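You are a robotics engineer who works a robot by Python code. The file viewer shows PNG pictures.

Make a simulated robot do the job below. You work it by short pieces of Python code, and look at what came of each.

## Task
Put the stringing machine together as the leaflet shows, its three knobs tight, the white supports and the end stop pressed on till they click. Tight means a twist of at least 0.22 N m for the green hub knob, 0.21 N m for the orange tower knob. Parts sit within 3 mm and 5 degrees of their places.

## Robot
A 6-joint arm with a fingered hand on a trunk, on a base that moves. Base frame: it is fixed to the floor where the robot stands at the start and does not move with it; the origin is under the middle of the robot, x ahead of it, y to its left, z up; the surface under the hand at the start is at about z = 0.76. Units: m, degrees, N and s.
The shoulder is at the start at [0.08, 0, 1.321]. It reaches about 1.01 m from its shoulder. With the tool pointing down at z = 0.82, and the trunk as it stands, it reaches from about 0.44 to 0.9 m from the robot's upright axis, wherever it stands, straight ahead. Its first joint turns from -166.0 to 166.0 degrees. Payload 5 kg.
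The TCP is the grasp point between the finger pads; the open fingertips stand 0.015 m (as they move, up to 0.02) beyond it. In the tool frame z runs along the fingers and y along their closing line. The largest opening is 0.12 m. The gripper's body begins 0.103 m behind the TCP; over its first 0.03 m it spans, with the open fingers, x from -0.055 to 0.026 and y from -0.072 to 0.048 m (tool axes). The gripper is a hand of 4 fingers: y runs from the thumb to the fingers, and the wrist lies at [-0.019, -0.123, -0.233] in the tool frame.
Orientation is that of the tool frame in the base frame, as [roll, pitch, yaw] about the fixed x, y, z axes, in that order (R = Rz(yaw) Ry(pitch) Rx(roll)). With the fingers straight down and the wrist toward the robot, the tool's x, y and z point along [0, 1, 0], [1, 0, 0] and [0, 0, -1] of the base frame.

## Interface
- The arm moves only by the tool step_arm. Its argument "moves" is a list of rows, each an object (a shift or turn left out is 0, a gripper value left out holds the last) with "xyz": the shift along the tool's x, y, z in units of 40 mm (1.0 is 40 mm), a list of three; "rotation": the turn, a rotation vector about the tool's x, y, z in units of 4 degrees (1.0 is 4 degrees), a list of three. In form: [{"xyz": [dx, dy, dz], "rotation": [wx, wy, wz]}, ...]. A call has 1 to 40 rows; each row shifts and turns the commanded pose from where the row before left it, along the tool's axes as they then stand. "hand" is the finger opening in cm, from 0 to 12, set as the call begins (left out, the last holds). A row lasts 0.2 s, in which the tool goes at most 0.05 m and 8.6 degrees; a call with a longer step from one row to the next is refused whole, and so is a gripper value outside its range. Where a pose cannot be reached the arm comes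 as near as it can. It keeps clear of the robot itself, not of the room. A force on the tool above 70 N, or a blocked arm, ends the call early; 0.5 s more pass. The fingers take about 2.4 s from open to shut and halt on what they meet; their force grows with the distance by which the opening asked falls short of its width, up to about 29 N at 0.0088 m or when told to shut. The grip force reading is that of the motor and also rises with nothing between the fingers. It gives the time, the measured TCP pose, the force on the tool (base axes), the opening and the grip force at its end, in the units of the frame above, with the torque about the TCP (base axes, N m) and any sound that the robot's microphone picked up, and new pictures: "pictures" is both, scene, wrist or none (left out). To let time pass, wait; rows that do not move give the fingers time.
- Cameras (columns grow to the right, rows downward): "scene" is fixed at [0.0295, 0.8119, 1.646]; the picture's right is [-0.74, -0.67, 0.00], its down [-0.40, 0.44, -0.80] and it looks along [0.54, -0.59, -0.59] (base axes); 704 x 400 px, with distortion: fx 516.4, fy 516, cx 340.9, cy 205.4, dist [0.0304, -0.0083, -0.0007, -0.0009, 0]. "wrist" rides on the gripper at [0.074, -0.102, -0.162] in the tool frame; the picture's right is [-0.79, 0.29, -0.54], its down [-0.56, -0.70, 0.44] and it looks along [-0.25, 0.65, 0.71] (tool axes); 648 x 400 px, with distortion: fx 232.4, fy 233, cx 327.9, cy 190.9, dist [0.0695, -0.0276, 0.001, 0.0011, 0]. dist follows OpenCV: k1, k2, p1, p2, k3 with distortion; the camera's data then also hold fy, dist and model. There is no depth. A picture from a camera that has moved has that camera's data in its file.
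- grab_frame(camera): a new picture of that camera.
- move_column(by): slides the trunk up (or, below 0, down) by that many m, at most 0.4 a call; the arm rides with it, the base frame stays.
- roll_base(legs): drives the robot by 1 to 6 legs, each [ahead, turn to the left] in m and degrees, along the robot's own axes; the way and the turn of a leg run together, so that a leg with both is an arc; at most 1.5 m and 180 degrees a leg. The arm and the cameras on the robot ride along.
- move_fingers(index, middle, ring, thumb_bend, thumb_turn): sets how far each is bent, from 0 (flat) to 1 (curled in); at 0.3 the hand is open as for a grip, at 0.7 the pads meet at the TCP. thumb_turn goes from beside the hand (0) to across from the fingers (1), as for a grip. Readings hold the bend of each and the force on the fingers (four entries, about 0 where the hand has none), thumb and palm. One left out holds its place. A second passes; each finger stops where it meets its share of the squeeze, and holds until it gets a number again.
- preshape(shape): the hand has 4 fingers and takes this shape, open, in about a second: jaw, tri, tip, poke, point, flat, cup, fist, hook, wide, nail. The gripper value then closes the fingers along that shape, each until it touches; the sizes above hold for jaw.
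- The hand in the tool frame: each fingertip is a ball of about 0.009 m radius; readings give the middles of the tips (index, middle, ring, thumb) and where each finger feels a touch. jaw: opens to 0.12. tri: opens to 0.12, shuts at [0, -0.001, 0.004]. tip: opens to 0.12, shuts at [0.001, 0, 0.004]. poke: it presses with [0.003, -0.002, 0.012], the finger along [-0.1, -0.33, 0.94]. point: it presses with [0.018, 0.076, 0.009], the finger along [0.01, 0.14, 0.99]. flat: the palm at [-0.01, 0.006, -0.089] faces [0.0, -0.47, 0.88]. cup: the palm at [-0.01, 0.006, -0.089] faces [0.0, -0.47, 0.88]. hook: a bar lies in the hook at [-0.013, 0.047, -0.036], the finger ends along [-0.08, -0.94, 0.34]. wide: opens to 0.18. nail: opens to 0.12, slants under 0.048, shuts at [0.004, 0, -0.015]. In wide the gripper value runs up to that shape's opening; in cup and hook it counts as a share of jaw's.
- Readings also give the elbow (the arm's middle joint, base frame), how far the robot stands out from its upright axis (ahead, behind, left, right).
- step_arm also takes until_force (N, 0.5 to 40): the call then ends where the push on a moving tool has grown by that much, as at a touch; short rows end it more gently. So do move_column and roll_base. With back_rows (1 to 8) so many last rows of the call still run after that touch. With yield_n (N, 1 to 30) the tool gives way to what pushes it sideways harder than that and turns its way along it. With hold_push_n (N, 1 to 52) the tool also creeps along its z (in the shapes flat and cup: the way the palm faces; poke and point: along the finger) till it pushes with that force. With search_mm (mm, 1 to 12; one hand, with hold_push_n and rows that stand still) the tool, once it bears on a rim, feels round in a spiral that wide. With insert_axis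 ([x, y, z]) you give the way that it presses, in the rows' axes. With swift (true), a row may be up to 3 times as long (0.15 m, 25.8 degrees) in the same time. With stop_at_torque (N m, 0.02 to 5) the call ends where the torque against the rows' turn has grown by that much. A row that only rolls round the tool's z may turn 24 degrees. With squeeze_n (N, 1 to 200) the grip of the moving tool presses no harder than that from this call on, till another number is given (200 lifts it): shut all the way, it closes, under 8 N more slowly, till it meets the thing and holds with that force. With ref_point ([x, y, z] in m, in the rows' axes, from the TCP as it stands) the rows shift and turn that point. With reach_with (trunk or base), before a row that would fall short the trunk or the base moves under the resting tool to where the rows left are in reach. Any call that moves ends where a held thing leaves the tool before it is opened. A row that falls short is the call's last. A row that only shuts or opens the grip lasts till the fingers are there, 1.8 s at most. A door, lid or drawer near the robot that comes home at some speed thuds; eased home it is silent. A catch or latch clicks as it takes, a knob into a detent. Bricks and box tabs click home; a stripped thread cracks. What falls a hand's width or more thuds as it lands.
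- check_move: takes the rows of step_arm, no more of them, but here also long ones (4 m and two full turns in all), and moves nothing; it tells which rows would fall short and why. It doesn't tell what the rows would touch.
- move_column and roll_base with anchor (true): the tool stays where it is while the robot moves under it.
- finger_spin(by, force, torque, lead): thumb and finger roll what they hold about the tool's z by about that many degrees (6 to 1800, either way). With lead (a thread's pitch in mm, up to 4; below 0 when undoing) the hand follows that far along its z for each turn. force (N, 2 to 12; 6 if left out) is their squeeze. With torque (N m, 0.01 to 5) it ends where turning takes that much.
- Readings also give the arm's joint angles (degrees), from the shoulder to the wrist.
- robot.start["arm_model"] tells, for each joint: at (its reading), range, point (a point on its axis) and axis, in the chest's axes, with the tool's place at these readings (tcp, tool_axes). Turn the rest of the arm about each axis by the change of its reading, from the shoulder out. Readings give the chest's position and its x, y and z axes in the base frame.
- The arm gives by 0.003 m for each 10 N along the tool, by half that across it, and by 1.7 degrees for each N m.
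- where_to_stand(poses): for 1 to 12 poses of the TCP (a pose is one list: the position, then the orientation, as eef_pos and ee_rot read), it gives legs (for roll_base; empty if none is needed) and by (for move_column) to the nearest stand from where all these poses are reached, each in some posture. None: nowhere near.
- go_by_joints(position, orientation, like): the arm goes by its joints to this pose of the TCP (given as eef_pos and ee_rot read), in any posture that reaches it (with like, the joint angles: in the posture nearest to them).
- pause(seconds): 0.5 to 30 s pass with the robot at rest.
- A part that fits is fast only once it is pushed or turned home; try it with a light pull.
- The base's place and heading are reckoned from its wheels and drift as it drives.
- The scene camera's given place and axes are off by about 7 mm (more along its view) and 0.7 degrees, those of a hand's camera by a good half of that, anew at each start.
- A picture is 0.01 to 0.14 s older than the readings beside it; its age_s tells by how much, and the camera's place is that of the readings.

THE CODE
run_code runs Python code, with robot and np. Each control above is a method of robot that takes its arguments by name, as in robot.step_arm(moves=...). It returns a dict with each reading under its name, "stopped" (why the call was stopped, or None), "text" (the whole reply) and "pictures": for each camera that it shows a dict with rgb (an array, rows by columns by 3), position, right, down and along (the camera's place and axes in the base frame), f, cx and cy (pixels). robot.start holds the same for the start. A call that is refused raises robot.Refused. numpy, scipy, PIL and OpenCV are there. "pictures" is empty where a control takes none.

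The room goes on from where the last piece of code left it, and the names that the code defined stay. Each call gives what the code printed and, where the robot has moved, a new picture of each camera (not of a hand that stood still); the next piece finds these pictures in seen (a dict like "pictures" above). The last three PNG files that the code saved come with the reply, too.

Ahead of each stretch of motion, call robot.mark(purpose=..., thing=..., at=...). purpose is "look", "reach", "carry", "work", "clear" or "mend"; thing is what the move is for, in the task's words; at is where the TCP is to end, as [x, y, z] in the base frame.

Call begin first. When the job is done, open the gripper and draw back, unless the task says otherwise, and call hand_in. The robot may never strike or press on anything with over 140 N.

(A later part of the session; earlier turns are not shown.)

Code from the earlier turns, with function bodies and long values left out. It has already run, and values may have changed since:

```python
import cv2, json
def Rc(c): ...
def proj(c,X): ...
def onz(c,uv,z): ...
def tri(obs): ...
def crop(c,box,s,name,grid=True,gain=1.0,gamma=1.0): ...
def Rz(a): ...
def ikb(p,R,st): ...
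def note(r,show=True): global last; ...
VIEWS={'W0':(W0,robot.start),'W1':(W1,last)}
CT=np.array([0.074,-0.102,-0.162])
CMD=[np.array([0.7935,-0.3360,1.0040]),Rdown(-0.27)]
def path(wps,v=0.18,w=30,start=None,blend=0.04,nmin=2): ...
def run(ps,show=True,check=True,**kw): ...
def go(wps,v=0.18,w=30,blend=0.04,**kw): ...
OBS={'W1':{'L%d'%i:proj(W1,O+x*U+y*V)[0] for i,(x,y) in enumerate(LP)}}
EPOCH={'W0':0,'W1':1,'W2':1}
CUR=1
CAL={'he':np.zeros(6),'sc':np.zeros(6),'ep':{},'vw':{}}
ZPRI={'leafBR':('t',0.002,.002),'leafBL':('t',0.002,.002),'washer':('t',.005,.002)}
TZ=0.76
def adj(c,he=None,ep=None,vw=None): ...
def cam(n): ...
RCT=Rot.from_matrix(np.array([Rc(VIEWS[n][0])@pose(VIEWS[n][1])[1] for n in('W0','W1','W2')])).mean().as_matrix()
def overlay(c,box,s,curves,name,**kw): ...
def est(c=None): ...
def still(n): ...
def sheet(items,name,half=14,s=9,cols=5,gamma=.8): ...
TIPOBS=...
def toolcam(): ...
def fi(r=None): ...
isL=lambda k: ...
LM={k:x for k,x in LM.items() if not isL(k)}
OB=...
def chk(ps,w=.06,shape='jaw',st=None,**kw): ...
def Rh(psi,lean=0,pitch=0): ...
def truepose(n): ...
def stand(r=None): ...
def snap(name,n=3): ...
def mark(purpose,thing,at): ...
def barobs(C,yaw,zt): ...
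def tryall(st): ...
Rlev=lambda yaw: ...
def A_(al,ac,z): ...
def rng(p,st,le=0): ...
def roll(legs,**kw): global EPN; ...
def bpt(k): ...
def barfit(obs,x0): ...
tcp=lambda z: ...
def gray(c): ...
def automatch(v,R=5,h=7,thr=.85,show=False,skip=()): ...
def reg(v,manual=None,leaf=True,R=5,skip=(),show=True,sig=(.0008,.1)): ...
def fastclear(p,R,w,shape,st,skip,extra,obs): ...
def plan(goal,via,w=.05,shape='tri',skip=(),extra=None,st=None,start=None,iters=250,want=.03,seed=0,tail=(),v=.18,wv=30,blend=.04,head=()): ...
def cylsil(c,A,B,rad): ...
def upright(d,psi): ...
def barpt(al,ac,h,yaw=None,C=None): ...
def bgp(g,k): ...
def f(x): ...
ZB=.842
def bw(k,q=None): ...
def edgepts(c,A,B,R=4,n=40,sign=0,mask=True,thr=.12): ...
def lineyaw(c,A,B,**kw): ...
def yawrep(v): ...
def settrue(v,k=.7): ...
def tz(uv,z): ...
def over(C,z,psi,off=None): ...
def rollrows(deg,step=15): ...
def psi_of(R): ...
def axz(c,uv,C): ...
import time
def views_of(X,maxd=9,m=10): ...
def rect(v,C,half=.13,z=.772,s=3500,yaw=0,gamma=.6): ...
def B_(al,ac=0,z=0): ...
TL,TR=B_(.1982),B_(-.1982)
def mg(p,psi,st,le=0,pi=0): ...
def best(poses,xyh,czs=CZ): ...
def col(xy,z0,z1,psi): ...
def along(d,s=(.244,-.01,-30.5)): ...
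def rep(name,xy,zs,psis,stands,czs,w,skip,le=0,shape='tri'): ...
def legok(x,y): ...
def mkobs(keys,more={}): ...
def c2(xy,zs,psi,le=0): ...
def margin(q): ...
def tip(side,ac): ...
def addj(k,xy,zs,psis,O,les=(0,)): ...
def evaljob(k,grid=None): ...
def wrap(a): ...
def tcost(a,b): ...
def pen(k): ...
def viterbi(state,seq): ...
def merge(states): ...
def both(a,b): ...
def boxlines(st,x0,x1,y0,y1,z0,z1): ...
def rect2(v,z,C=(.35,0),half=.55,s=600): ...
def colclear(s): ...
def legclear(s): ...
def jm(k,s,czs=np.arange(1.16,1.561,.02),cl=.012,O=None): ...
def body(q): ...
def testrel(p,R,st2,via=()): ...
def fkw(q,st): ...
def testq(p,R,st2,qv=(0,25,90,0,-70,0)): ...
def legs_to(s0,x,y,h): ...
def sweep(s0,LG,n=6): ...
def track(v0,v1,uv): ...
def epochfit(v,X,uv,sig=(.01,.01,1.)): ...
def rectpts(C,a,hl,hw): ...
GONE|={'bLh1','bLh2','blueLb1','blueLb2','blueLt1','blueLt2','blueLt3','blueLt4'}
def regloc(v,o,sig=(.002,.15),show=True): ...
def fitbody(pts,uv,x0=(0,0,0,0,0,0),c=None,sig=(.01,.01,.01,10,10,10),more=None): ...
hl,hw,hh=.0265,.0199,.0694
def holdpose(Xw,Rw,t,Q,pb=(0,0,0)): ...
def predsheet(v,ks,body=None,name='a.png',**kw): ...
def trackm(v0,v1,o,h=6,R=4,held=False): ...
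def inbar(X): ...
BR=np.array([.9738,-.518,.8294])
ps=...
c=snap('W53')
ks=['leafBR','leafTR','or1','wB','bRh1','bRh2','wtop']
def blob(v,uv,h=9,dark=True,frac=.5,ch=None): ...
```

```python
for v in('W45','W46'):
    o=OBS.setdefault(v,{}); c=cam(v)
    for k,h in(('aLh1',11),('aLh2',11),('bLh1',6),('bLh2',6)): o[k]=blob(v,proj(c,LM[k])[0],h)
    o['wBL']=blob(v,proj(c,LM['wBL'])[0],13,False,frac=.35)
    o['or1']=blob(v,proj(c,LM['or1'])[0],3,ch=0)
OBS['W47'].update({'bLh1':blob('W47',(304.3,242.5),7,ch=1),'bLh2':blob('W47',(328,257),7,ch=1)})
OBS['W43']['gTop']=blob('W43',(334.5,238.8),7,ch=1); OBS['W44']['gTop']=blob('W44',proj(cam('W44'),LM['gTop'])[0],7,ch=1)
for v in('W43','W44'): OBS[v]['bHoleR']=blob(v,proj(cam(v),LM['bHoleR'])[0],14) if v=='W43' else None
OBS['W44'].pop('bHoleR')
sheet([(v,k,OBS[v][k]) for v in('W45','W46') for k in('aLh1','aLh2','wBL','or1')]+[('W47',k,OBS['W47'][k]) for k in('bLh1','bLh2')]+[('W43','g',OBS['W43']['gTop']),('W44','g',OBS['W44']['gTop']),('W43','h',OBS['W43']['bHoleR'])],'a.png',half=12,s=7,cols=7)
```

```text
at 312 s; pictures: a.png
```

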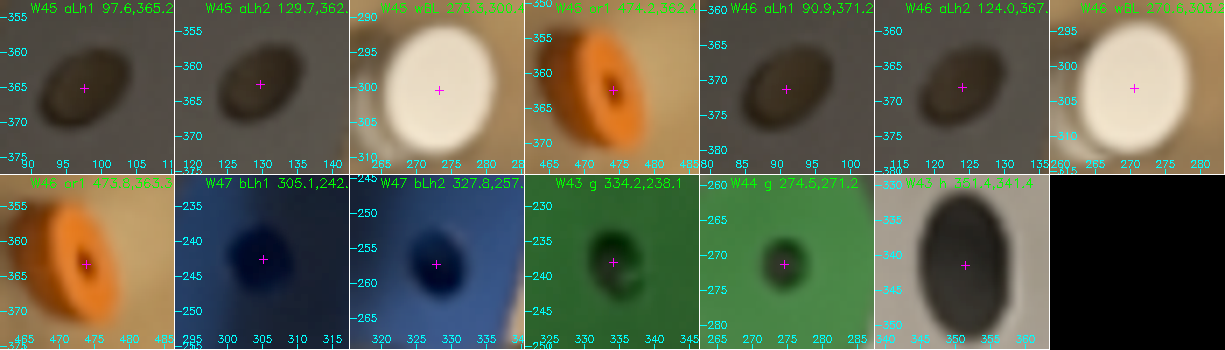

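```python
from scipy.sparse import lil_matrix
def BA2(verbose=True,vsig=(.0006,.08),show=()):
    global TZ
    names=[k for k in sorted({k for o in OBS.values() for k in o}) if sum(k in o for o in OBS.values())>=2]
    ws=[v for v in OBS if v[0]=='W']; eps=sorted({EPOCH[v] for v in ws}-{CUR})
    for k in names:
        if k not in LM: LM[k]=tri([(cam(v),o[k]) for v,o in OBS.items() if k in o])[0]
    idx={k:i for i,k in enumerate(names)}; Ls=[idx[k] for k in names if isL(k)]
    x=np.r_[CAL['he'],CAL['sc'],TZ,np.concatenate([CAL['ep'].get(e,np.zeros(3)) for e in eps]),np.concatenate([CAL['vw'].get(v,np.zeros(6)) for v in ws]),np.concatenate([LM[k] for k in names])]
    ie={e:13+3*i for i,e in enumerate(eps)}; iv={v:13+3*len(eps)+6*i for i,v in enumerate(ws)}; n0=13+3*len(eps)+6*len(ws); N=len(x)
    O={v:([idx[k] for k in o if k in idx],np.array([o[k] for k in o if k in idx],float),np.array([.4 if isL(k) else .45 for k in o if k in idx])) for v,o in OBS.items()}
    def cm(v,x):
        c=VIEWS[v][0]; e=0 if v[0]=='S' else EPOCH[v]; ep=x[ie[e]:ie[e]+3] if e in ie else None
        return adj(c,x[6:12],ep) if v[0]=='S' else adj(c,x[:6],ep,x[iv[v]:iv[v]+6])
    for it in range(6):
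        H=np.zeros((N,N)); g=np.zeros(N); X=x[n0:].reshape(-1,3)
        def add(cols,Jm,r,w=None):
            if w is not None: Jm=Jm*w[:,None]; r=r*w
            H[np.ix_(cols,cols)]+=Jm.T@Jm; g[cols]+=Jm.T@r
        for v,(ii,uv,sg) in O.items():
            if not len(ii): continue
            e=0 if v[0]=='S' else EPOCH[v]; cols=(list(range(6,12)) if v[0]=='S' else list(range(6))+list(range(iv[v],iv[v]+6)))+(list(range(ie[e],ie[e]+3)) if e in ie else [])
            c=cm(v,x); u0=proj(c,X[ii]); r=((u0-uv)/sg[:,None]).ravel(); Jm=np.zeros((len(r),len(cols)+3*len(ii)))
            for j,cc in enumerate(cols): y=x.copy(); y[cc]+=1e-6; Jm[:,j]=((proj(cm(v,y),X[ii])-u0)/1e-6/sg[:,None]).ravel()
            for a in range(3):
                D=(proj(c,X[ii]+np.eye(3)[a]*1e-6)-u0)/1e-6/sg[:,None]
                for j in range(len(ii)): Jm[2*j:2*j+2,len(cols)+3*j+a]=D[j]
            add(cols+[n0+3*i+a for i in ii for a in range(3)],Jm,r,(1+(r/2)**2)**-.25)
        def prior(cols,val,sig): sig=np.array(sig,float); add(list(cols),np.diag(1/sig),(x[list(cols)]-val)/sig)
        prior(range(6),0,[.003]*3+[np.radians(.3)]*3); prior(range(6,12),0,[.005,.005,.009]+[np.radians(.5)]*3); prior([12],.76,[.006])
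        for e in eps: prior(range(ie[e],ie[e]+3),0,[.03]*3)
        for v in ws: prior(range(iv[v],iv[v]+6),0,[vsig[0]]*3+[np.radians(vsig[1])]*3)
        Y=X[Ls]; A=np.c_[Y[:,1:],np.ones(len(Y))]; a=np.linalg.lstsq(A,Y[:,0],rcond=None)[0]; P=np.eye(len(Y))-A@np.linalg.pinv(A)
        add([n0+3*i+k for i in Ls for k in range(3)],P@np.kron(np.eye(len(Y)),[1,-a[0],-a[1]])/.0003,(Y[:,0]-A@a)/.0003)
        for k,(t,z,s) in ZPRI.items():
            if k in idx:
                if t=='t': add([n0+3*idx[k]+2,12],np.array([[1,-1]])/s,np.array([X[idx[k],2]-z-x[12]])/s)
                else: prior([n0+3*idx[k]+2],z,[s])
        for v,pt,uv,s in TIPOBS:
            c=VIEWS[v][0]; Rt=Rc(c).T@RCT; W=c['position']-Rt@CT+Rt@np.array(pt); f=lambda he:(proj(adj(c,he),W)[0]-uv)/s
            add(list(range(6)),np.array([(f(x[:6]+np.eye(6)[j]*1e-6)-f(x[:6]))/1e-6 for j in range(6)]).T,f(x[:6]))
        H[np.diag_indices(N)]+=1/.05**2; x=x-np.linalg.solve(H,g)
    sd=np.sqrt(np.diag(np.linalg.inv(H))); X=x[n0:].reshape(-1,3); CAL['he']=x[:6].copy(); CAL['sc']=x[6:12].copy(); TZ=x[12]
    for e in eps: CAL['ep'][e]=x[ie[e]:ie[e]+3].copy()
    for v in ws: CAL['vw'][v]=x[iv[v]:iv[v]+6].copy()
    old={k:LM[k] for k in names}
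    for k in names: LM[k]=X[idx[k]].copy()
    print('he mm',(CAL['he'][:3]*1e3).round(1),'deg',np.degrees(CAL['he'][3:]).round(2),'sd',(sd[:3]*1e3).round(1),np.degrees(sd[3:6]).round(2),{e:(CAL['ep'][e]*[1e3,1e3,57.3]).round(2).tolist() for e in eps})
    for v,(ii,uv,sg) in O.items():
        if len(ii) and (verbose or v in show):
            e=np.linalg.norm(proj(cam(v),X[ii])-uv,axis=1); print(v,len(ii),'rms %.2f'%np.sqrt((e**2).mean()),[(names[ii[j]],round(float(e[j]),1)) for j in np.where(e>1.2)[0]],(CAL['vw'][v][:3]*1e3).round(1) if v in ws else '',np.degrees(CAL['vw'][v][3:]).round(2) if v in ws else '')
    for k in names:
        if not isL(k) and k not in GONE and (verbose or k in show): print(' ',k,LM[k].round(4),'moved',((LM[k]-old[k])*1e3).round(1),'sd',(sd[n0+3*idx[k]:n0+3*idx[k]+3]*1e3).round(1))
t0=time.time(); BA2(); print(time.time()-t0)
```

```text
he mm [-3.  -1.6  4.2] deg [-0.61 -0.27  0.35] sd [0.3 0.3 0.5] [0.04 0.04 0.04] {0: [-7.31, -1.63, -0.22], 2: [4.77, -0.46, -0.04], 3: [0.36, 1.66, 0.2], 4: [1.02, 0.86, 0.06], 5: [4.83, 0.17, 0.07]}
W1 70 rms 0.14 [] [-1.1 -0.5  1.6] [-0.09 -0.04  0.01]
W2 24 rms 0.14 [] [-0.   0.4 -0. ] [-0.01 -0.01  0.05]
W0 68 rms 0.25 [] [-0.1 -0.   0.2] [-0.08 -0.08  0.03]
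S0 100 rms 0.31 []  
W3 12 rms 0.19 [] [-0.6 -0.1 -0.4] [ 0.01  0.04 -0.03]
W4 12 rms 0.15 [] [0.5 0.2 0.7] [ 0.01 -0.03  0.01]
W9 9 rms 0.13 [] [ 0.8 -0.  -0.7] [-0.02 -0.02 -0.01]
W11 19 rms 0.27 [] [-0.8 -0.6  0.1] [ 0.   -0.02 -0.06]
W12 10 rms 0.19 [] [ 0.5 -0.1 -0.4] [ 0.    0.01 -0.04]
W16 30 rms 0.42 [] [0.7 0.8 0.3] [-0.21 -0.09  0.04]
W17 40 rms 0.17 [] [ 0.  -0.   0.2] [-0.01  0.01 -0.  ]
W23 32 rms 0.18 [] [ 0.   0.  -0.2] [0.01 0.   0.  ]
W24 16 rms 0.32 [] [-0.9  0.8 -0.2] [0.04 0.02 0.08]
W27 8 rms 0.40 [] [ 0.  -0.1 -0.2] [-0.04  0.02 -0.03]
W28 18 rms 0.38 [] [-0.2  0.4  0.7] [ 0.04 -0.02 -0.01]
W29 13 rms 0.46 [] [-0.9 -0.  -0.2] [ 0.02  0.05 -0.04]
W30 9 rms 0.46 [] [-0.1  0.5 -0.1] [0.   0.03 0.05]
W31 6 rms 0.25 [] [ 0.1 -0.1  0.1] [-0.   -0.01  0.03]
W32 6 rms 0.40 [] [ 0.2 -0.3  0.3] [-0.03 -0.04  0.01]
W33 21 rms 0.33 [] [-0.3 -0.5 -0.1] [ 0.14  0.04 -0.01]
W34 21 rms 0.30 [] [-0.1 -1.4 -0. ] [ 0.04  0.02 -0.08]
W35 23 rms 0.31 [('leafBR', 1.3)] [ 0.1  0.3 -0.5] [-0.07  0.1   0.02]
W36 11 rms 0.09 [] [-0.3  0.2 -0.8] [-0.02  0.11  0.03]
W37 2 rms 0.36 [] [-0.   0.2  0.3] [ 0.01 -0.01  0.03]
W39 29 rms 0.17 [] [ 0.5  0.3 -0.1] [ 0.02  0.   -0.01]
W40 3 rms 0.10 [] [0.  0.2 0.1] [ 0.02 -0.01  0.01]
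W38 31 rms 0.17 [] [ 0.3 -0.6 -0.5] [ 0.03  0.04 -0.07]
W41 3 rms 0.25 [] [ 0.2 -0.2 -0.4] [-0.04 -0.    0.02]
W43 6 rms 0.37 [] [ 0.3 -0.2  0.5] [ 0.02 -0.03 -0.05]
W44 6 rms 0.40 [] [ 0.6  0.4 -0.3] [ 0.05 -0.09 -0.06]
W45 9 rms 0.42 [] [0.3 0.2 0.2] [-0.02 -0.04  0.06]
W47 5 rms 0.34 [] [-0.6 -0.3 -0.3] [-0.02  0.05 -0.02]
W48 1 rms 0.17 [] [0.4 0.1 0. ] [ 0.   -0.03  0.  ]
W49 29 rms 0.35 [] [ 0.2 -0.2  0.4] [ 0.07 -0.06 -0.04]
W50 8 rms 0.22 [] [-1.1 -0.3 -0.3] [-0.03  0.12 -0.01]
W51 23 rms 0.29 [] [ 0.7 -0.7 -0.5] [ 0.09  0.09 -0.06]
W52 7 rms 0.62 [('leafBR', 1.4)] [0.1 0.7 0.4] [ 0.08 -0.01  0.02]
W53 7 rms 0.26 [] [-0.1  0.5  0.4] [ 0.05 -0.    0.02]
W46 6 rms 0.15 [] [ 0.4  0.2 -0.1] [ 0.   -0.04  0.  ]
  aLh1 [0.9318 0.3504 0.7719] moved [ 0.1 -0.4 -0. ] sd [0.7 0.6 0.6]
  aLh2 [0.9294 0.3235 0.7719] moved [ 0.1 -0.4  0.1] sd [0.6 0.5 0.6]
  aLp1 [0.8265 0.2937 0.7836] moved [ 0.1 -0.5 -0. ] sd [0.7 0.6 0.6]
  aLp2 [1.026  0.2769 0.7835] moved [-0.  -0.6  0. ] sd [0.6 0.5 0.7]
  armh1 [ 0.7153 -0.4485  0.7722] moved [-0.7 -0.1  0.1] sd [0.6 1.4 1.9]
  armpin [ 0.7367 -0.3434  0.7841] moved [-0.2  0.1  0.5] sd [0.5 0.5 1.2]
  bHoleR [0.6897 0.0456 0.8412] moved [-0.7 -0.6 -0.8] sd [0.7 0.5 1.2]
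  bRh1 [ 0.9845 -0.5146  0.8307] moved [-2.4  0.2  1.3] sd [1.2 0.8 1.6]
  bRh2 [ 0.9589 -0.5212  0.8296] moved [-1.8 -0.   0.2] sd [0.9 0.8 1.3]
  baseBL [0.7609 0.2756 0.7972] moved [ 0.3  0.3 -0.7] sd [0.6 0.5 0.6]
  baseBR [ 0.7939 -0.2708  0.7965] moved [-0.1  0.1  0.4] sd [0.4 0.5 0.9]
  baseFL [0.5933 0.2643 0.797 ] moved [-0.1 -0.2  0.4] sd [0.6 0.7 0.8]
  basecorner [ 0.6295 -0.2819  0.7949] moved [-0.2  0.1  0.6] sd [1.5 1.3 2.3]
  bcFR [ 0.6683 -0.1124  0.853 ] moved [-3.5  2.3 11. ] sd [ 5.3  7.  21.6]
  blkBL [0.9377 0.1869 0.794 ] moved [ 0.5 -0.4 -0.3] sd [0.6 0.6 0.7]
  blkFL [0.817  0.179  0.7949] moved [-0.7 -0.4 -0.1] sd [0.9 0.7 0.9]
  blkFR [0.8234 0.1013 0.795 ] moved [-0.4 -0.5  0.2] sd [0.8 0.6 0.9]
  gTop [0.6867 0.1217 0.8596] moved [ 0.7  0.7 -2.9] sd [0.7 0.6 1. ]
  iRfoot [ 0.6923 -0.0616  0.8575] moved [-4.3  1.6 15.5] sd [ 6.8  3.5 20.8]
  leafBL [0.8291 0.051  0.7652] moved [-0.9 -0.9  0.6] sd [0.9 0.6 1.1]
  leafBR [ 0.8555 -0.3666  0.7655] moved [-0.5  0.2  0.5] sd [0.4 0.4 0.7]
  leafTL [0.9784 0.0604 1.0246] moved [ 1.4 -1.2 -0.5] sd [1.2 0.5 0.5]
  leafTR [ 1.0058 -0.3582  1.025 ] moved [ 2.9 -1.6 -0.7] sd [0.9 0.5 0.7]
  oRfoot [ 0.7044 -0.0957  0.8242] moved [  6.2  -5.2 -17.8] sd [ 8.1  6.1 24.4]
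  or1 [ 0.8161 -0.3043  0.7789] moved [-0.   0.2 -0.3] sd [0.4 0.4 0.7]
  or2 [0.5315 0.1161 0.7789] moved [-0.4 -0.2  1. ] sd [0.6 0.5 1.3]
  pinA [ 0.7062 -0.2142  0.8208] moved [-0.2  0.1  0.8] sd [0.4 0.5 0.9]
  pinB [ 0.7078 -0.2404  0.8209] moved [-0.2  0.1  0.6] sd [0.5 0.5 0.9]
  redhole [ 0.5946 -0.3581  0.8491] moved [ 0.2 -0.5 -0.8] sd [0.6 0.5 0.8]
  rodfoot [0.849  0.1423 0.7976] moved [-0.1 -0.4  0.5] sd [0.8 0.5 0.8]
  rodtop [0.8486 0.1407 1.0337] moved [ 1.1 -0.9 -0.1] sd [1.5 0.5 0.5]
  sRtop [ 0.6943 -0.0044  0.8651] moved [ 1.1 -0.7 -4.6] sd [1.4 0.5 2.9]
  wB [ 0.8134 -0.4286  0.7952] moved [-0.2 -0.2  0.1] sd [0.5 0.5 0.9]
  wBL [0.9733 0.1706 0.7943] moved [ 0.  -1.1 -0.1] sd [0.6 0.5 0.6]
  w_r [ 0.6133 -0.6043  0.7908] moved [-0.9  1.8  2. ] sd [3.5 7.5 6.1]
  wtop [ 0.8683 -0.5686  0.8134] moved [ 0.4 -0.4 -1.3] sd [0.7 1.1 1.8]
1.7743737697601318
at 312 s; pictures: none, as the robot has not moved
```

```python
for k in('bHoleR','iRfoot','oRfoot','bcFR'): ZPRI[k]=('a',.8418,.0005)
ZPRI['sRtop']=('a',.8693,.001)
for k in('bRh1','bRh2','bLh1','bLh2'): ZPRI[k]=('a',.8294,.0005)
BA2(False,show=('bRh1','bRh2','bHoleR','iRfoot','oRfoot','gTop','sRtop')); TC=toolcam()
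BR=(LM['bRh1']+LM['bRh2'])/2; d=LM['bRh1']-LM['bRh2']; aR=np.degrees(np.arctan2(d[1],d[0])); print(BR,aR,np.linalg.norm(d))
c=cam('W53'); uv=proj(c,BR)[0]
overlay(c,(250,225,350,300),9,[rectpts(BR,14,.0265,.02),rectpts(BR-[0,0,.0694],14,.0265,.02)],'b.png',gamma=.7)
settrue('W53'); ps=path([([BR[0]-.004,BR[1]+.002,.90],Rh(13)),([BR[0],BR[1],.862],Rh(14))],v=.15,blend=.02); chk(ps,.066,'tri')
```

```text
he mm [-2.9 -1.6  4.1] deg [-0.61 -0.28  0.35] sd [0.3 0.3 0.4] [0.04 0.04 0.04] {0: [-7.32, -1.64, -0.22], 2: [4.79, -0.46, -0.04], 3: [0.42, 1.62, 0.19], 4: [1.02, 0.85, 0.06], 5: [4.83, 0.16, 0.07]}
  bHoleR [0.6895 0.0455 0.8417] moved [-0.2 -0.   0.5] sd [0.5 0.5 0.5]
  bRh1 [ 0.9852 -0.515   0.8295] moved [ 0.7 -0.4 -1.1] sd [0.8 0.7 0.5]
  bRh2 [ 0.959  -0.5213  0.8294] moved [ 0.1 -0.1 -0.2] sd [0.7 0.6 0.5]
  gTop [0.6867 0.1216 0.8599] moved [-0.1 -0.1  0.3] sd [0.7 0.6 0.9]
  iRfoot [ 0.6974 -0.0642  0.8418] moved [  5.1  -2.6 -15.7] sd [0.6 0.6 0.5]
  oRfoot [ 0.6985 -0.0913  0.8418] moved [-5.9  4.4 17.6] sd [0.6 0.6 0.5]
  sRtop [ 0.6927 -0.0045  0.8689] moved [-1.6 -0.1  3.8] sd [0.7 0.5 0.9]
[ 0.9721 -0.5181  0.8295] 13.403322052552545 0.026985737105058655
rows 8 min joint margin 12 at 0 [(0.021, 'blueR', 'tip', 7), (0.041, 'clampR', 'tip', 7), (0.055, 'weight', 'tip', 7), (0.117, 'leaflet', 'fing', 0)]
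at 312 s; pictures: b.png
```

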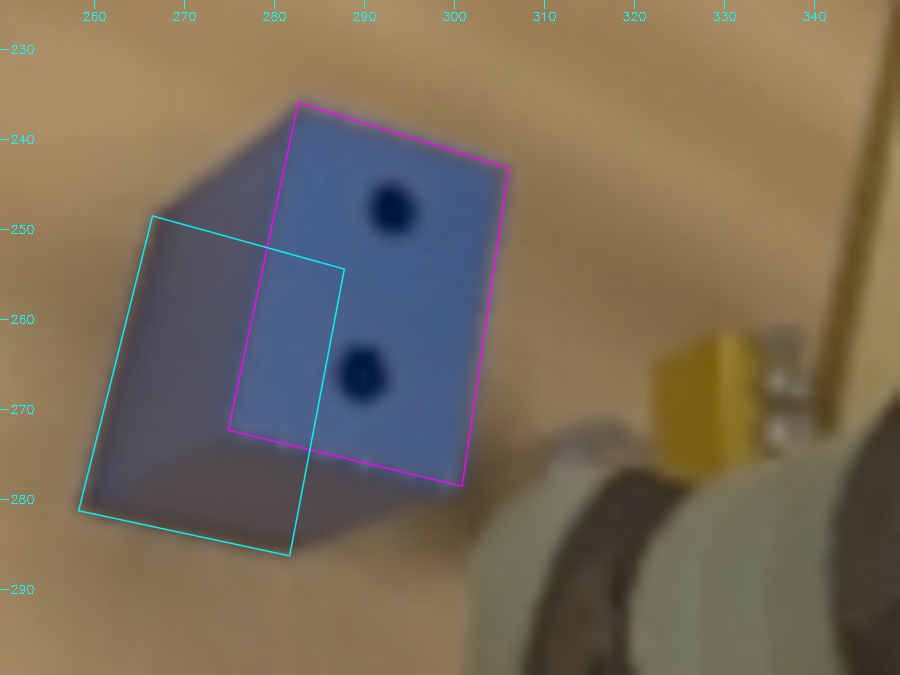

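```python
c=cam('W53'); G=np.array([BR[0],BR[1],.8135]); Rg=Rh(13.6)
for uv,z in(((329,261.3),.841),((333.3,261.3),.841),((338,260.5),.851),((322.3,264.5),.82)): X=onz(c,uv,z); print(X.round(4),(Rg.T@(X-G)).round(3))
ps=path([([BR[0]-.003,BR[1]+.002,.90],Rh(13)),([BR[0],BR[1],.855],Rg),(G,Rg)],v=.12,blend=.015); chk(ps,.066,'tri')
```

```text
[ 0.9906 -0.573   0.841 ] [-0.058  0.005 -0.027]
[ 0.9944 -0.5802  0.841 ] [-0.066  0.007 -0.027]
[ 0.9944 -0.5823  0.851 ] [-0.068  0.007 -0.037]
[ 0.9907 -0.5737  0.82  ] [-0.058  0.005 -0.006]
rows 11 min joint margin 12 at 0 [(0.003, 'blueR', 'tip', 8), (0.009, 'clampR', 'curl', 10), (0.037, 'weight', 'thumb', 10), (0.117, 'leaflet', 'fing', 0)]
at 312 s; pictures: none, as the robot has not moved
```

```python
r=run(ps,hand=6.7); fi()
c=snap('W54'); crop(c,(250,170,390,310),6,'a.png',gamma=.6)
r=run(still(5),hand=3.5,squeeze_n=26); fi()
c=snap('W55'); crop(c,(250,170,390,310),6,'b.png',gamma=.6); print(est()[0])
```

```text
t 314.4 pos [0.9662, -0.5188, 0.8131] rot [-179.9, 0.1, 103.2] F [0.0, 0.1, -0.1] T [0.02, -0.03, -0.03] w 0.0663 ff 0.1 q [94.5, 60.0, 0.0, 30.8, 35.2, -78.9, -73.6] stop None
{"joints allow a turn about the tool's z of": [140.0, 0.0]}
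   meas-cmd mm [-0.5 -0.3 -0.4] deg [-0.12  0.07 -0.33]
   tips [0.0111, 0.0422, 0.0053] [-0.011, 0.0424, 0.0041] [0.0005, -0.0443, 0.0037] forces [0.1, 0.0, 0.0, 0.0, 0.1, 0.0] bend [0.48, 0.48, 0.95, 0.48, 1.0]
t 316.4 pos [0.9664, -0.5187, 0.8131] rot [-179.9, 0.1, 103.2] F [1.0, 0.9, -0.2] T [0.01, -0.04, -0.01] w 0.0459 ff 26.1 q [94.5, 59.9, 0.0, 31.0, 35.2, -78.9, -73.6] stop None
{'mean force': [0.21, 0.32, 0.13], 'touch': [[0.0114, 0.027, 0.0046], [-0.011, 0.0273, 0.0043], None, [-0.0001, -0.0266, 0.0025]], "joints allow a turn about the tool's z of": [140.0, 0.0]}
   meas-cmd mm [-0.3 -0.2 -0.4] deg [-0.12  0.07 -0.33]
   tips [0.0113, 0.0327, 0.0051] [-0.0106, 0.0325, 0.0042] [0.0001, -0.034, 0.0026] forces [12.3, 12.1, 0.0, 0.0, 23.6, 0.1] bend [0.54, 0.54, 1.0, 0.55, 1.0]
[ 0.9728 -0.5184  0.8138]
at 316 s; pictures: scene, wrist, a.png, b.png
```

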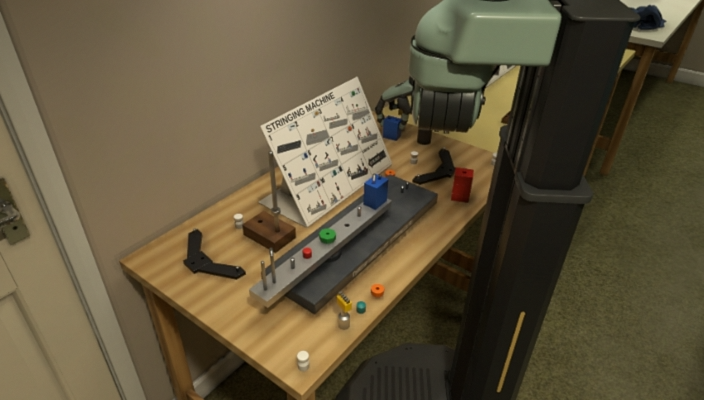

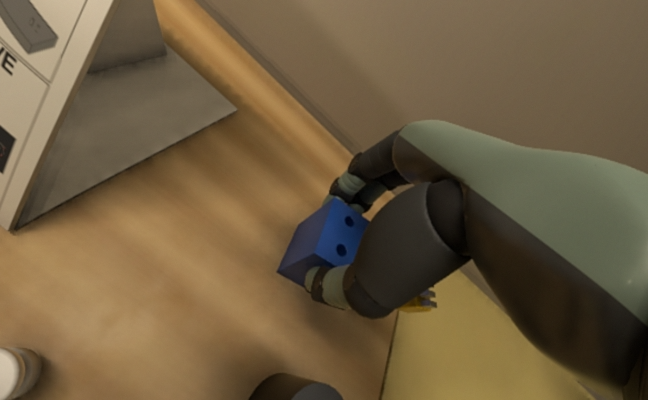

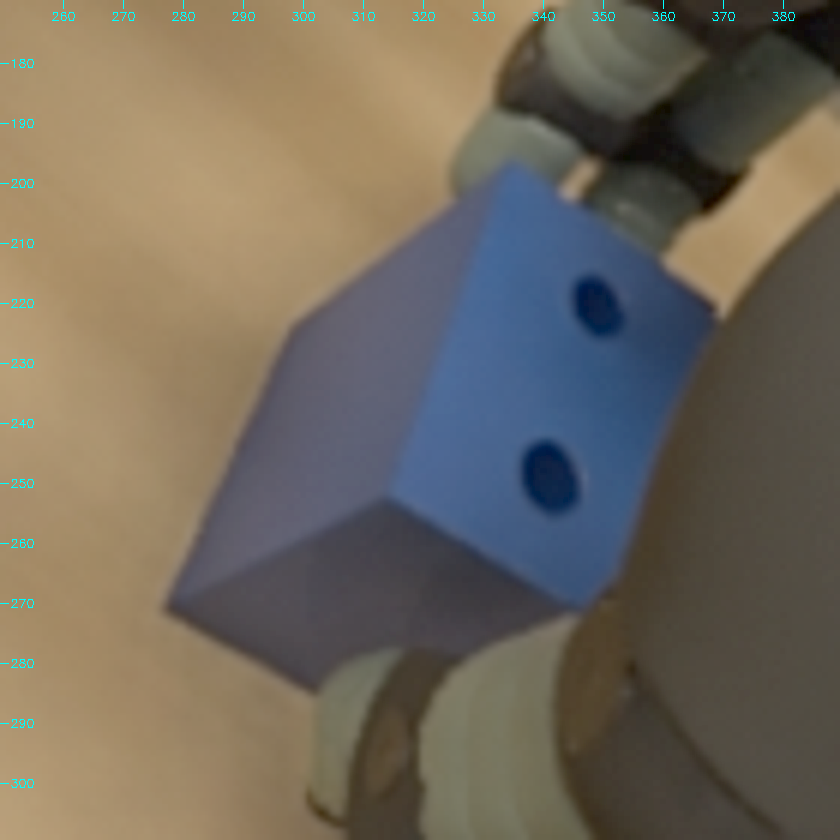

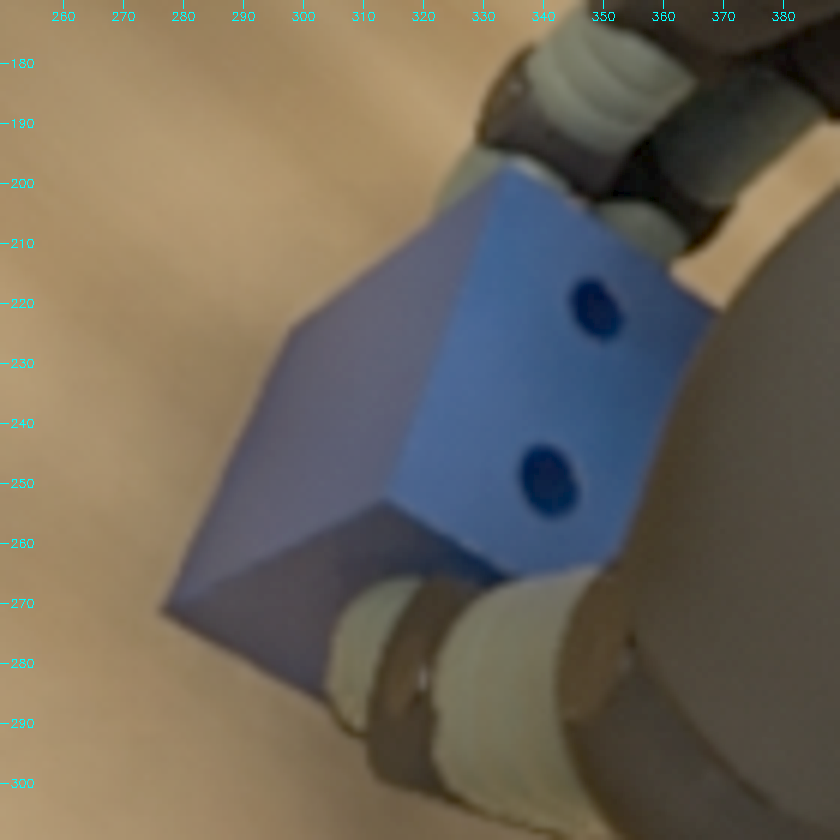

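```python
GONE|={'bRh1','bRh2'}; OB.pop('blueR',None)
s=stand(); GL=(np.array([TL[0],TL[1],1.012]),Rh(93.3))
for cz in(1.46,1.48,1.50,1.52): print(cz,[round(mg([TL[0],TL[1],z],93.3,(*s[:3],cz))) for z in(1.012,.96,.93,.895)],[round(mg([.703,-.45,z],-170,(*s[:3],cz))) for z in(.776,.83)])
CZ1=1.49; st1=(*s[:3],CZ1); start=(CMD[0]+[0,0,CZ1-s[3]],CMD[1])
TX=np.array([[0,y,z,.025] for y in(-.01,.01) for z in(.005,.038)])
ps=plan(GL,[([.85,-.35,1.06],Rh(30)),([.78,-.05,1.06],Rh(60)),([.74,.2,1.05],Rh(85))],w=.05,shape='tri',extra=TX,st=st1,start=start,iters=400,v=.2,wv=30,want=.035,skip=('biL','boL'))
chk(ps,.05,'tri',st1,extra=TX); print([round(margin(ikb(p,R,st1))) for p,R in ps]); print(np.array([p for p,_ in ps]).round(2).tolist())
```

```text
1.46 [9, 17, 16, 13] [21, 11]
1.48 [12, 17, 14, 12] [22, 14]
1.5 [15, 15, 13, 11] [9, 18]
1.52 [18, 13, 12, 11] [-99, 22]
via [[0.863, -0.264, 1.02], [0.785, -0.06, 0.997], [0.756, 0.235, 1.04]]
rows 26 min joint margin 7 at 15 [(0.034, 'rod', 'fing', 17), (0.035, 'leaflet', 'held', 4), (0.058, 'twR', 'held', 13), (0.061, 'biR', 'held', 14)]
rows 26 min joint margin 7 at 15 [(0.011, 'biL', 'held', 25), (0.028, 'boL', 'held', 25), (0.034, 'rod', 'fing', 17), (0.035, 'leaflet', 'held', 4)]
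[24, 29, 24, 21, 19, 18, 17, 17, 15, 13, 11, 10, 9, 8, 7, 7, 7, 7, 8, 10, 11, 12, 12, 13, 14, 14]
[[0.97, -0.51, 1.05], [0.96, -0.49, 1.05], [0.94, -0.45, 1.04], [0.93, -0.42, 1.04], [0.91, -0.38, 1.04], [0.9, -0.35, 1.03], [0.88, -0.31, 1.03], [0.87, -0.27, 1.02], [0.85, -0.24, 1.02], [0.84, -0.2, 1.01], [0.83, -0.17, 1.01], [0.81, -0.13, 1.01], [0.8, -0.1, 1.0], [0.79, -0.06, 1.0], [0.78, -0.02, 1.0], [0.78, 0.02, 1.01], [0.77, 0.05, 1.01], [0.77, 0.09, 1.02], [0.77, 0.13, 1.03], [0.76, 0.17, 1.03], [0.76, 0.21, 1.04], [0.74, 0.24, 1.04], [0.72, 0.27, 1.03], [0.7, 0.3, 1.02], [0.68, 0.31, 1.01], [0.67, 0.32, 1.01]]
at 316 s; pictures: none, as the robot has not moved
```

```python
mark('carry','blue tower',[TL[0],TL[1],.897])
r=note(robot.move_column(by=round(CZ1-stand()[3],3))); fi(); CMD[0],CMD[1]=est(); print(stand(),CMD[0])
GL=(np.array([TL[0],TL[1],1.02]),Rh(93.3))
ps=plan(GL,[([.863,-.264,1.03],Rh(30)),([.785,-.06,1.01],Rh(60)),([.756,.235,1.04],Rh(85))],w=.05,shape='tri',extra=TX,iters=300,v=.2,wv=30,want=.035,skip=('biL','boL'))
chk(ps,.05,'tri',extra=TX)
r=run(ps); fi()
c=snap('W56'); reg('W56'); print(truepose('W56')[0],CMD[0]); crop(c,(0,0,648,400),2,'a.png')
c=cam('W56'); cur=[]
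for al,h in((.1845,.098),(.2119,.0807),(.1249,.0277)): cur+=cylsil(c,B_(al,0,ZB),B_(al,0,ZB+h),.004)
overlay(c,(220,180,380,340),6,cur,'b.png',gamma=.7)
```

```text
t 319.7 pos [0.9665, -0.5188, 1.052] rot [-179.8, 0.1, 103.2] F [0.2, -0.1, -3.0] T [0.0, -0.01, 0.02] w 0.0456 ff 27.0 q [94.5, 59.9, 0.0, 30.7, 35.2, -78.7, -73.7] stop None
   tips [0.0113, 0.0327, 0.0051] [-0.0103, 0.0337, 0.0056] [0.0001, -0.034, 0.0026] forces [11.9, 11.7, 0.1, 0.0, 23.8, 0.0] bend [0.54, 0.54, 1.0, 0.55, 1.0]
(0.4055926804253386, -0.01926749617315937, 37.614782149716085, 1.4917) [ 0.9727 -0.5185  1.0512]
via [[0.821, -0.208, 0.997], [0.776, -0.078, 0.99], [0.769, 0.252, 1.037]]
rows 26 min joint margin 6 at 16 [(0.035, 'leaflet', 'held', 4), (0.036, 'rod', 'fing', 17), (0.048, 'twR', 'held', 13), (0.052, 'biR', 'held', 13)]
rows 26 min joint margin 6 at 16 [(0.019, 'biL', 'held', 25), (0.035, 'leaflet', 'held', 4), (0.036, 'boL', 'held', 25), (0.036, 'rod', 'fing', 17)]
t 325.4 pos [0.6657, 0.3181, 1.0225] rot [-179.7, -0.1, -176.7] F [-0.5, 0.2, -4.1] T [0.01, 0.02, -0.01] w 0.0453 ff 26.2 q [1.6, -7.0, 0.0, 134.1, 31.1, -103.1, -43.6] stop None
{'touch': [[0.0105, 0.0273, 0.005], [-0.0117, 0.0271, 0.0047], None, [-0.0001, -0.027, 0.003]], "joints allow a turn about the tool's z of": [100.0, -20.0]}
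   meas-cmd mm [-4.5 -0.7  2.5] deg [-0.31  0.08  0.07]
   tips [0.0112, 0.0324, 0.0051] [-0.0103, 0.0337, 0.0056] [0.0001, -0.034, 0.0026] forces [11.8, 11.4, 0.0, 0.1, 23.3, 0.1] bend [0.54, 0.54, 1.0, 0.55, 1.0]
no landmarks
[0.6708 0.3185 1.0218] [0.6746 0.3189 1.02  ]
at 325 s; pictures: scene, wrist, a.png, b.png
```

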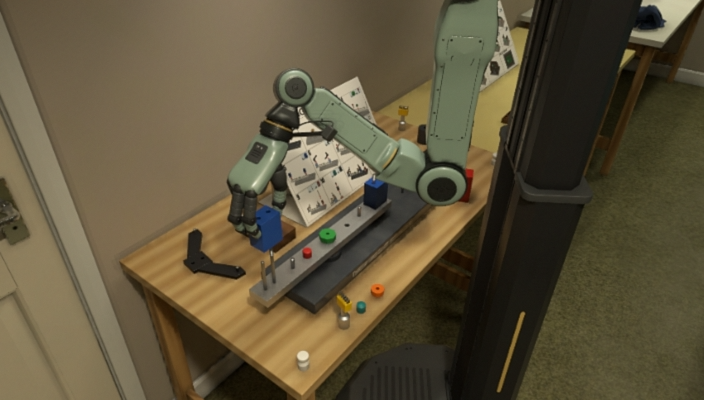

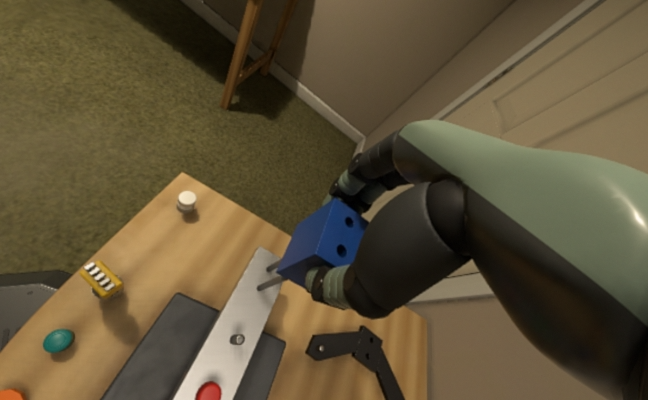

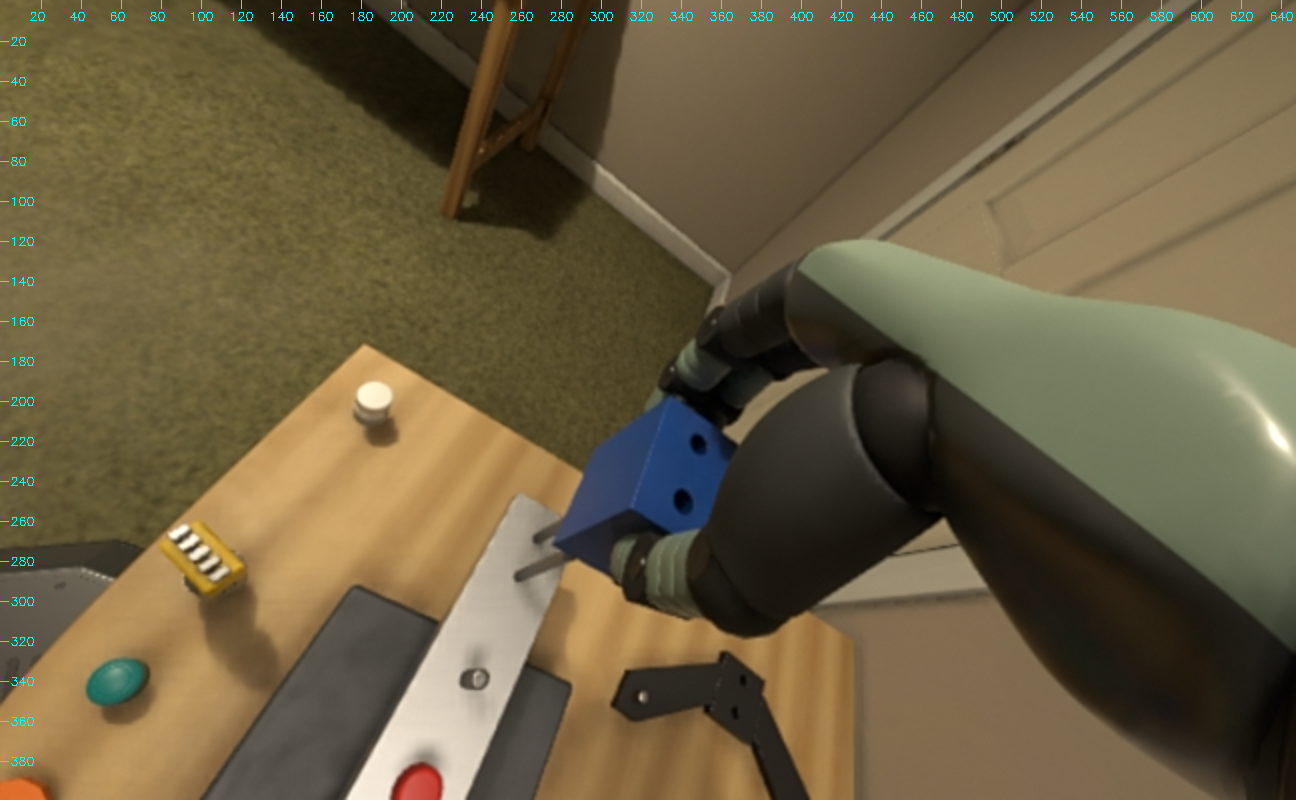

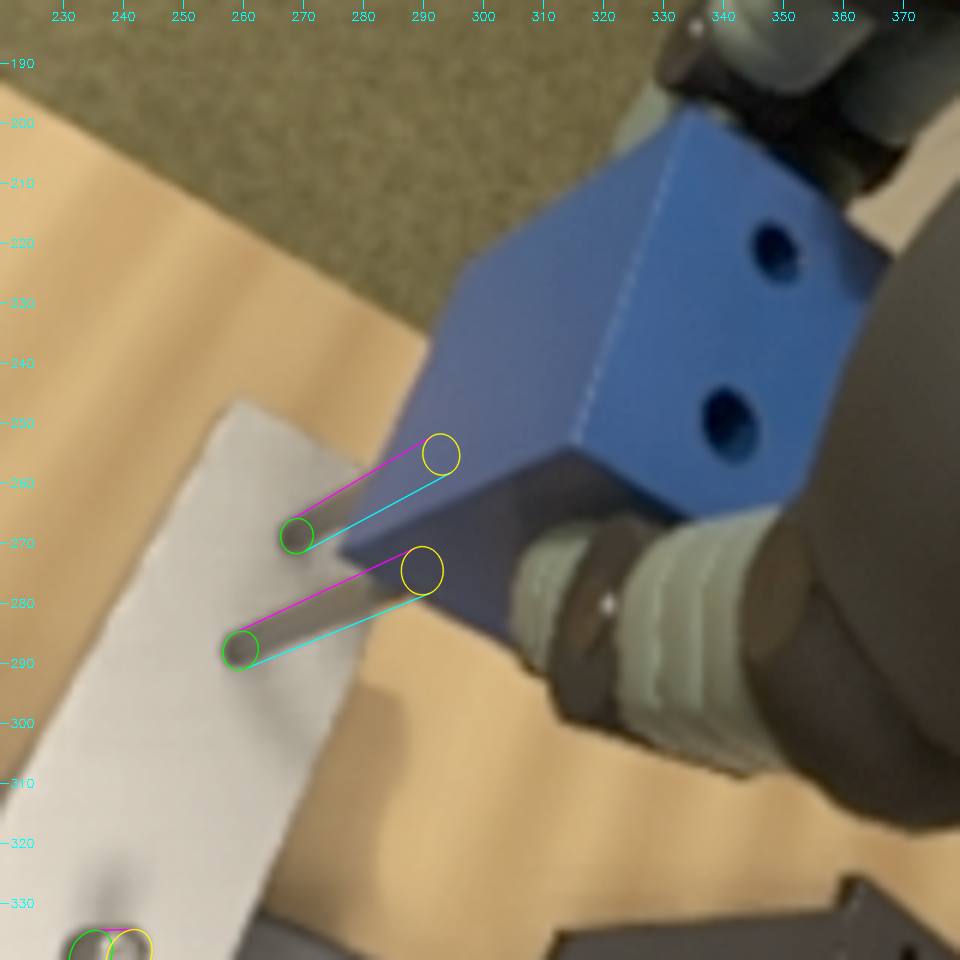

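```python
LM.update({'iLfoot':B_(.1845,0,ZB),'oLfoot':B_(.2119,0,ZB),'bcFL':B_(.2345,-.0278,ZB),'sLtop':B_(.1249,0,.869)})
for k in('iLfoot','oLfoot','bcFL'): ZPRI[k]=('a',.8418,.0005)
ZPRI['sLtop']=('a',.869,.001)
TP2=[(hw,hl,0),(hw,-hl,0),(hw,-hl,hh),(hw,hl,hh),(0,.0135,0),(0,-.0135,0)]
t,Q=fitbody(TP2,[(335,197),(314.8,253.7),(276,271.7),(297.3,224.2),blob('W56',(348.8,221.6),7,ch=2),blob('W56',(341.3,250.5),8,ch=2)])
predsheet('W56',['iLfoot','oLfoot','bcFL','sLtop','baseFL','baseBL','aLp1','aLh1','aLh2'],(TP2,t,Q))
```

```text
t mm [ -1.4  -0.6 -16.1] +- [0.4 0.5 0.8] rot [-0.2  0.9 -0.9] +- [0.2 0.3 0.3] res [[-0.6, 0.2], [-0.1, -0.4], [0.0, -0.0], [0.0, -0.2], [0.3, 0.1], [0.3, 0.4]]
at 325 s; pictures: a.png
```

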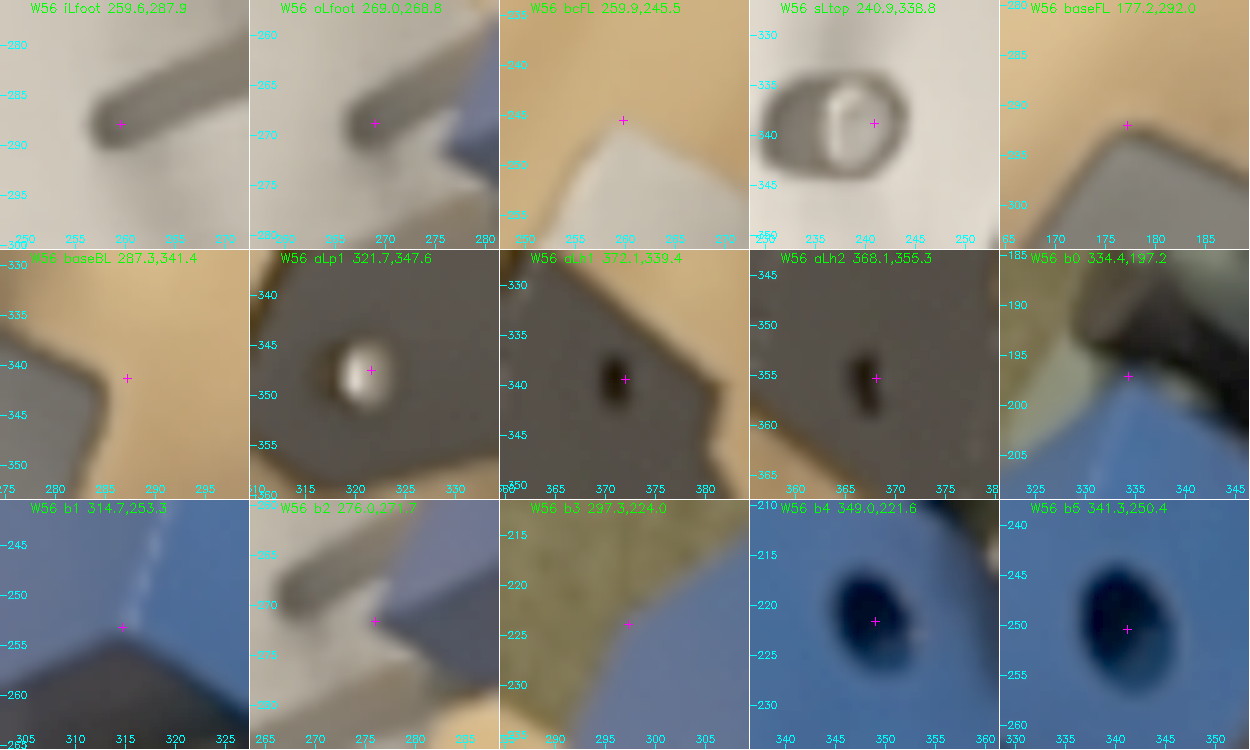

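```python
m56={'iLfoot':(259.2,287.7),'oLfoot':(268.8,268.7),'bcFL':(259.0,245.8),'sLtop':(239.8,338.9),'aLp1':(320.9,348.0),'aLh1':(371.0,339.7),'aLh2':(367.2,355.8)}
regloc('W56',m56); p,R=truepose('W56'); print(p,est()[0],CMD[0])
for nm,pb in(('inner bottom',(0,-.0135,hh)),('outer bottom',(0,.0135,hh)),('inner top',(0,-.0135,0))): print(nm,inbar(p+R@(t+Q@np.array(pb))).round(4))
settrue('W56',.9)
g=holdpose([TL[0],TL[1],.946],Rh(93.3),t,Q,(0,0,hh)); print(g[0])
r=go([g],v=.05,w=8); fi()
c=snap('W57'); m57=trackm('W56','W57',m56); regloc('W57',m57); p,R=truepose('W57'); print(p,est()[0],CMD[0])
for nm,pb in(('inner bottom',(0,-.0135,hh)),('outer bottom',(0,.0135,hh)),('inner top',(0,-.0135,0))): print(nm,inbar(p+R@(t+Q@np.array(pb))).round(4))
predsheet('W57',list(m56),(TP2,t,Q))
```

```text
regloc W56 [ 0.3 -0.   0.5] [ 0.04 -0.1   0.12] {'iLfoot': [-0.3, 0.3], 'oLfoot': [-0.5, 0.2], 'bcFL': [0.3, -0.2], 'sLtop': [0.1, -0.0], 'aLp1': [-0.1, -0.2], 'aLh1': [0.3, 0.1], 'aLh2': [0.1, -0.1]}
[0.6712 0.3187 1.0224] [0.6705 0.3184 1.0221] [0.6746 0.3189 1.02  ]
inner bottom [ 0.1842 -0.0027  0.9692]
outer bottom [ 0.2112 -0.0032  0.9692]
inner top [ 0.1842 -0.0018  1.0386]
[0.6734 0.3193 0.9992]
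t 326.6 pos [0.668, 0.3169, 0.9985] rot [-179.9, 0.7, -177.3] F [-0.2, -0.1, -3.8] T [-0.02, 0.02, 0.03] w 0.0453 ff 26.2 q [1.6, -9.3, 0.0, 131.8, 30.2, -98.3, -46.1] stop None
{'touch': [[0.0108, 0.0271, 0.0053], [-0.0123, 0.027, 0.0051], None, [0.0, -0.0272, 0.0029]], "joints allow a turn about the tool's z of": [30.0, -30.0]}
   meas-cmd mm [-1.  -2.4 -0.7] deg [0.1  0.18 0.36]
   tips [0.0109, 0.033, 0.0053] [-0.0121, 0.0326, 0.0052] [0.0001, -0.034, 0.0026] forces [11.7, 11.2, 0.1, 0.1, 23.0, 0.0] bend [0.54, 0.54, 1.0, 0.55, 1.0]
regloc W57 [-0.3 -1.1 -0.3] [0.05 0.01 0.08] {'iLfoot': [-0.2, 0.2], 'oLfoot': [-0.1, 0.2], 'bcFL': [0.4, -0.2], 'sLtop': [-0.0, 0.1], 'aLp1': [-0.2, -0.3], 'aLh1': [0.4, 0.1], 'aLh2': [-0.1, -0.2]}
[0.673  0.318  0.9981] [0.673  0.3181 0.9984] [0.6734 0.3193 0.9992]
inner bottom [ 0.1837 -0.0005  0.9448]
outer bottom [ 0.2107 -0.0007  0.9449]
inner top [ 0.1833 -0.0004  1.0142]
at 327 s; pictures: scene, wrist, a.png
```

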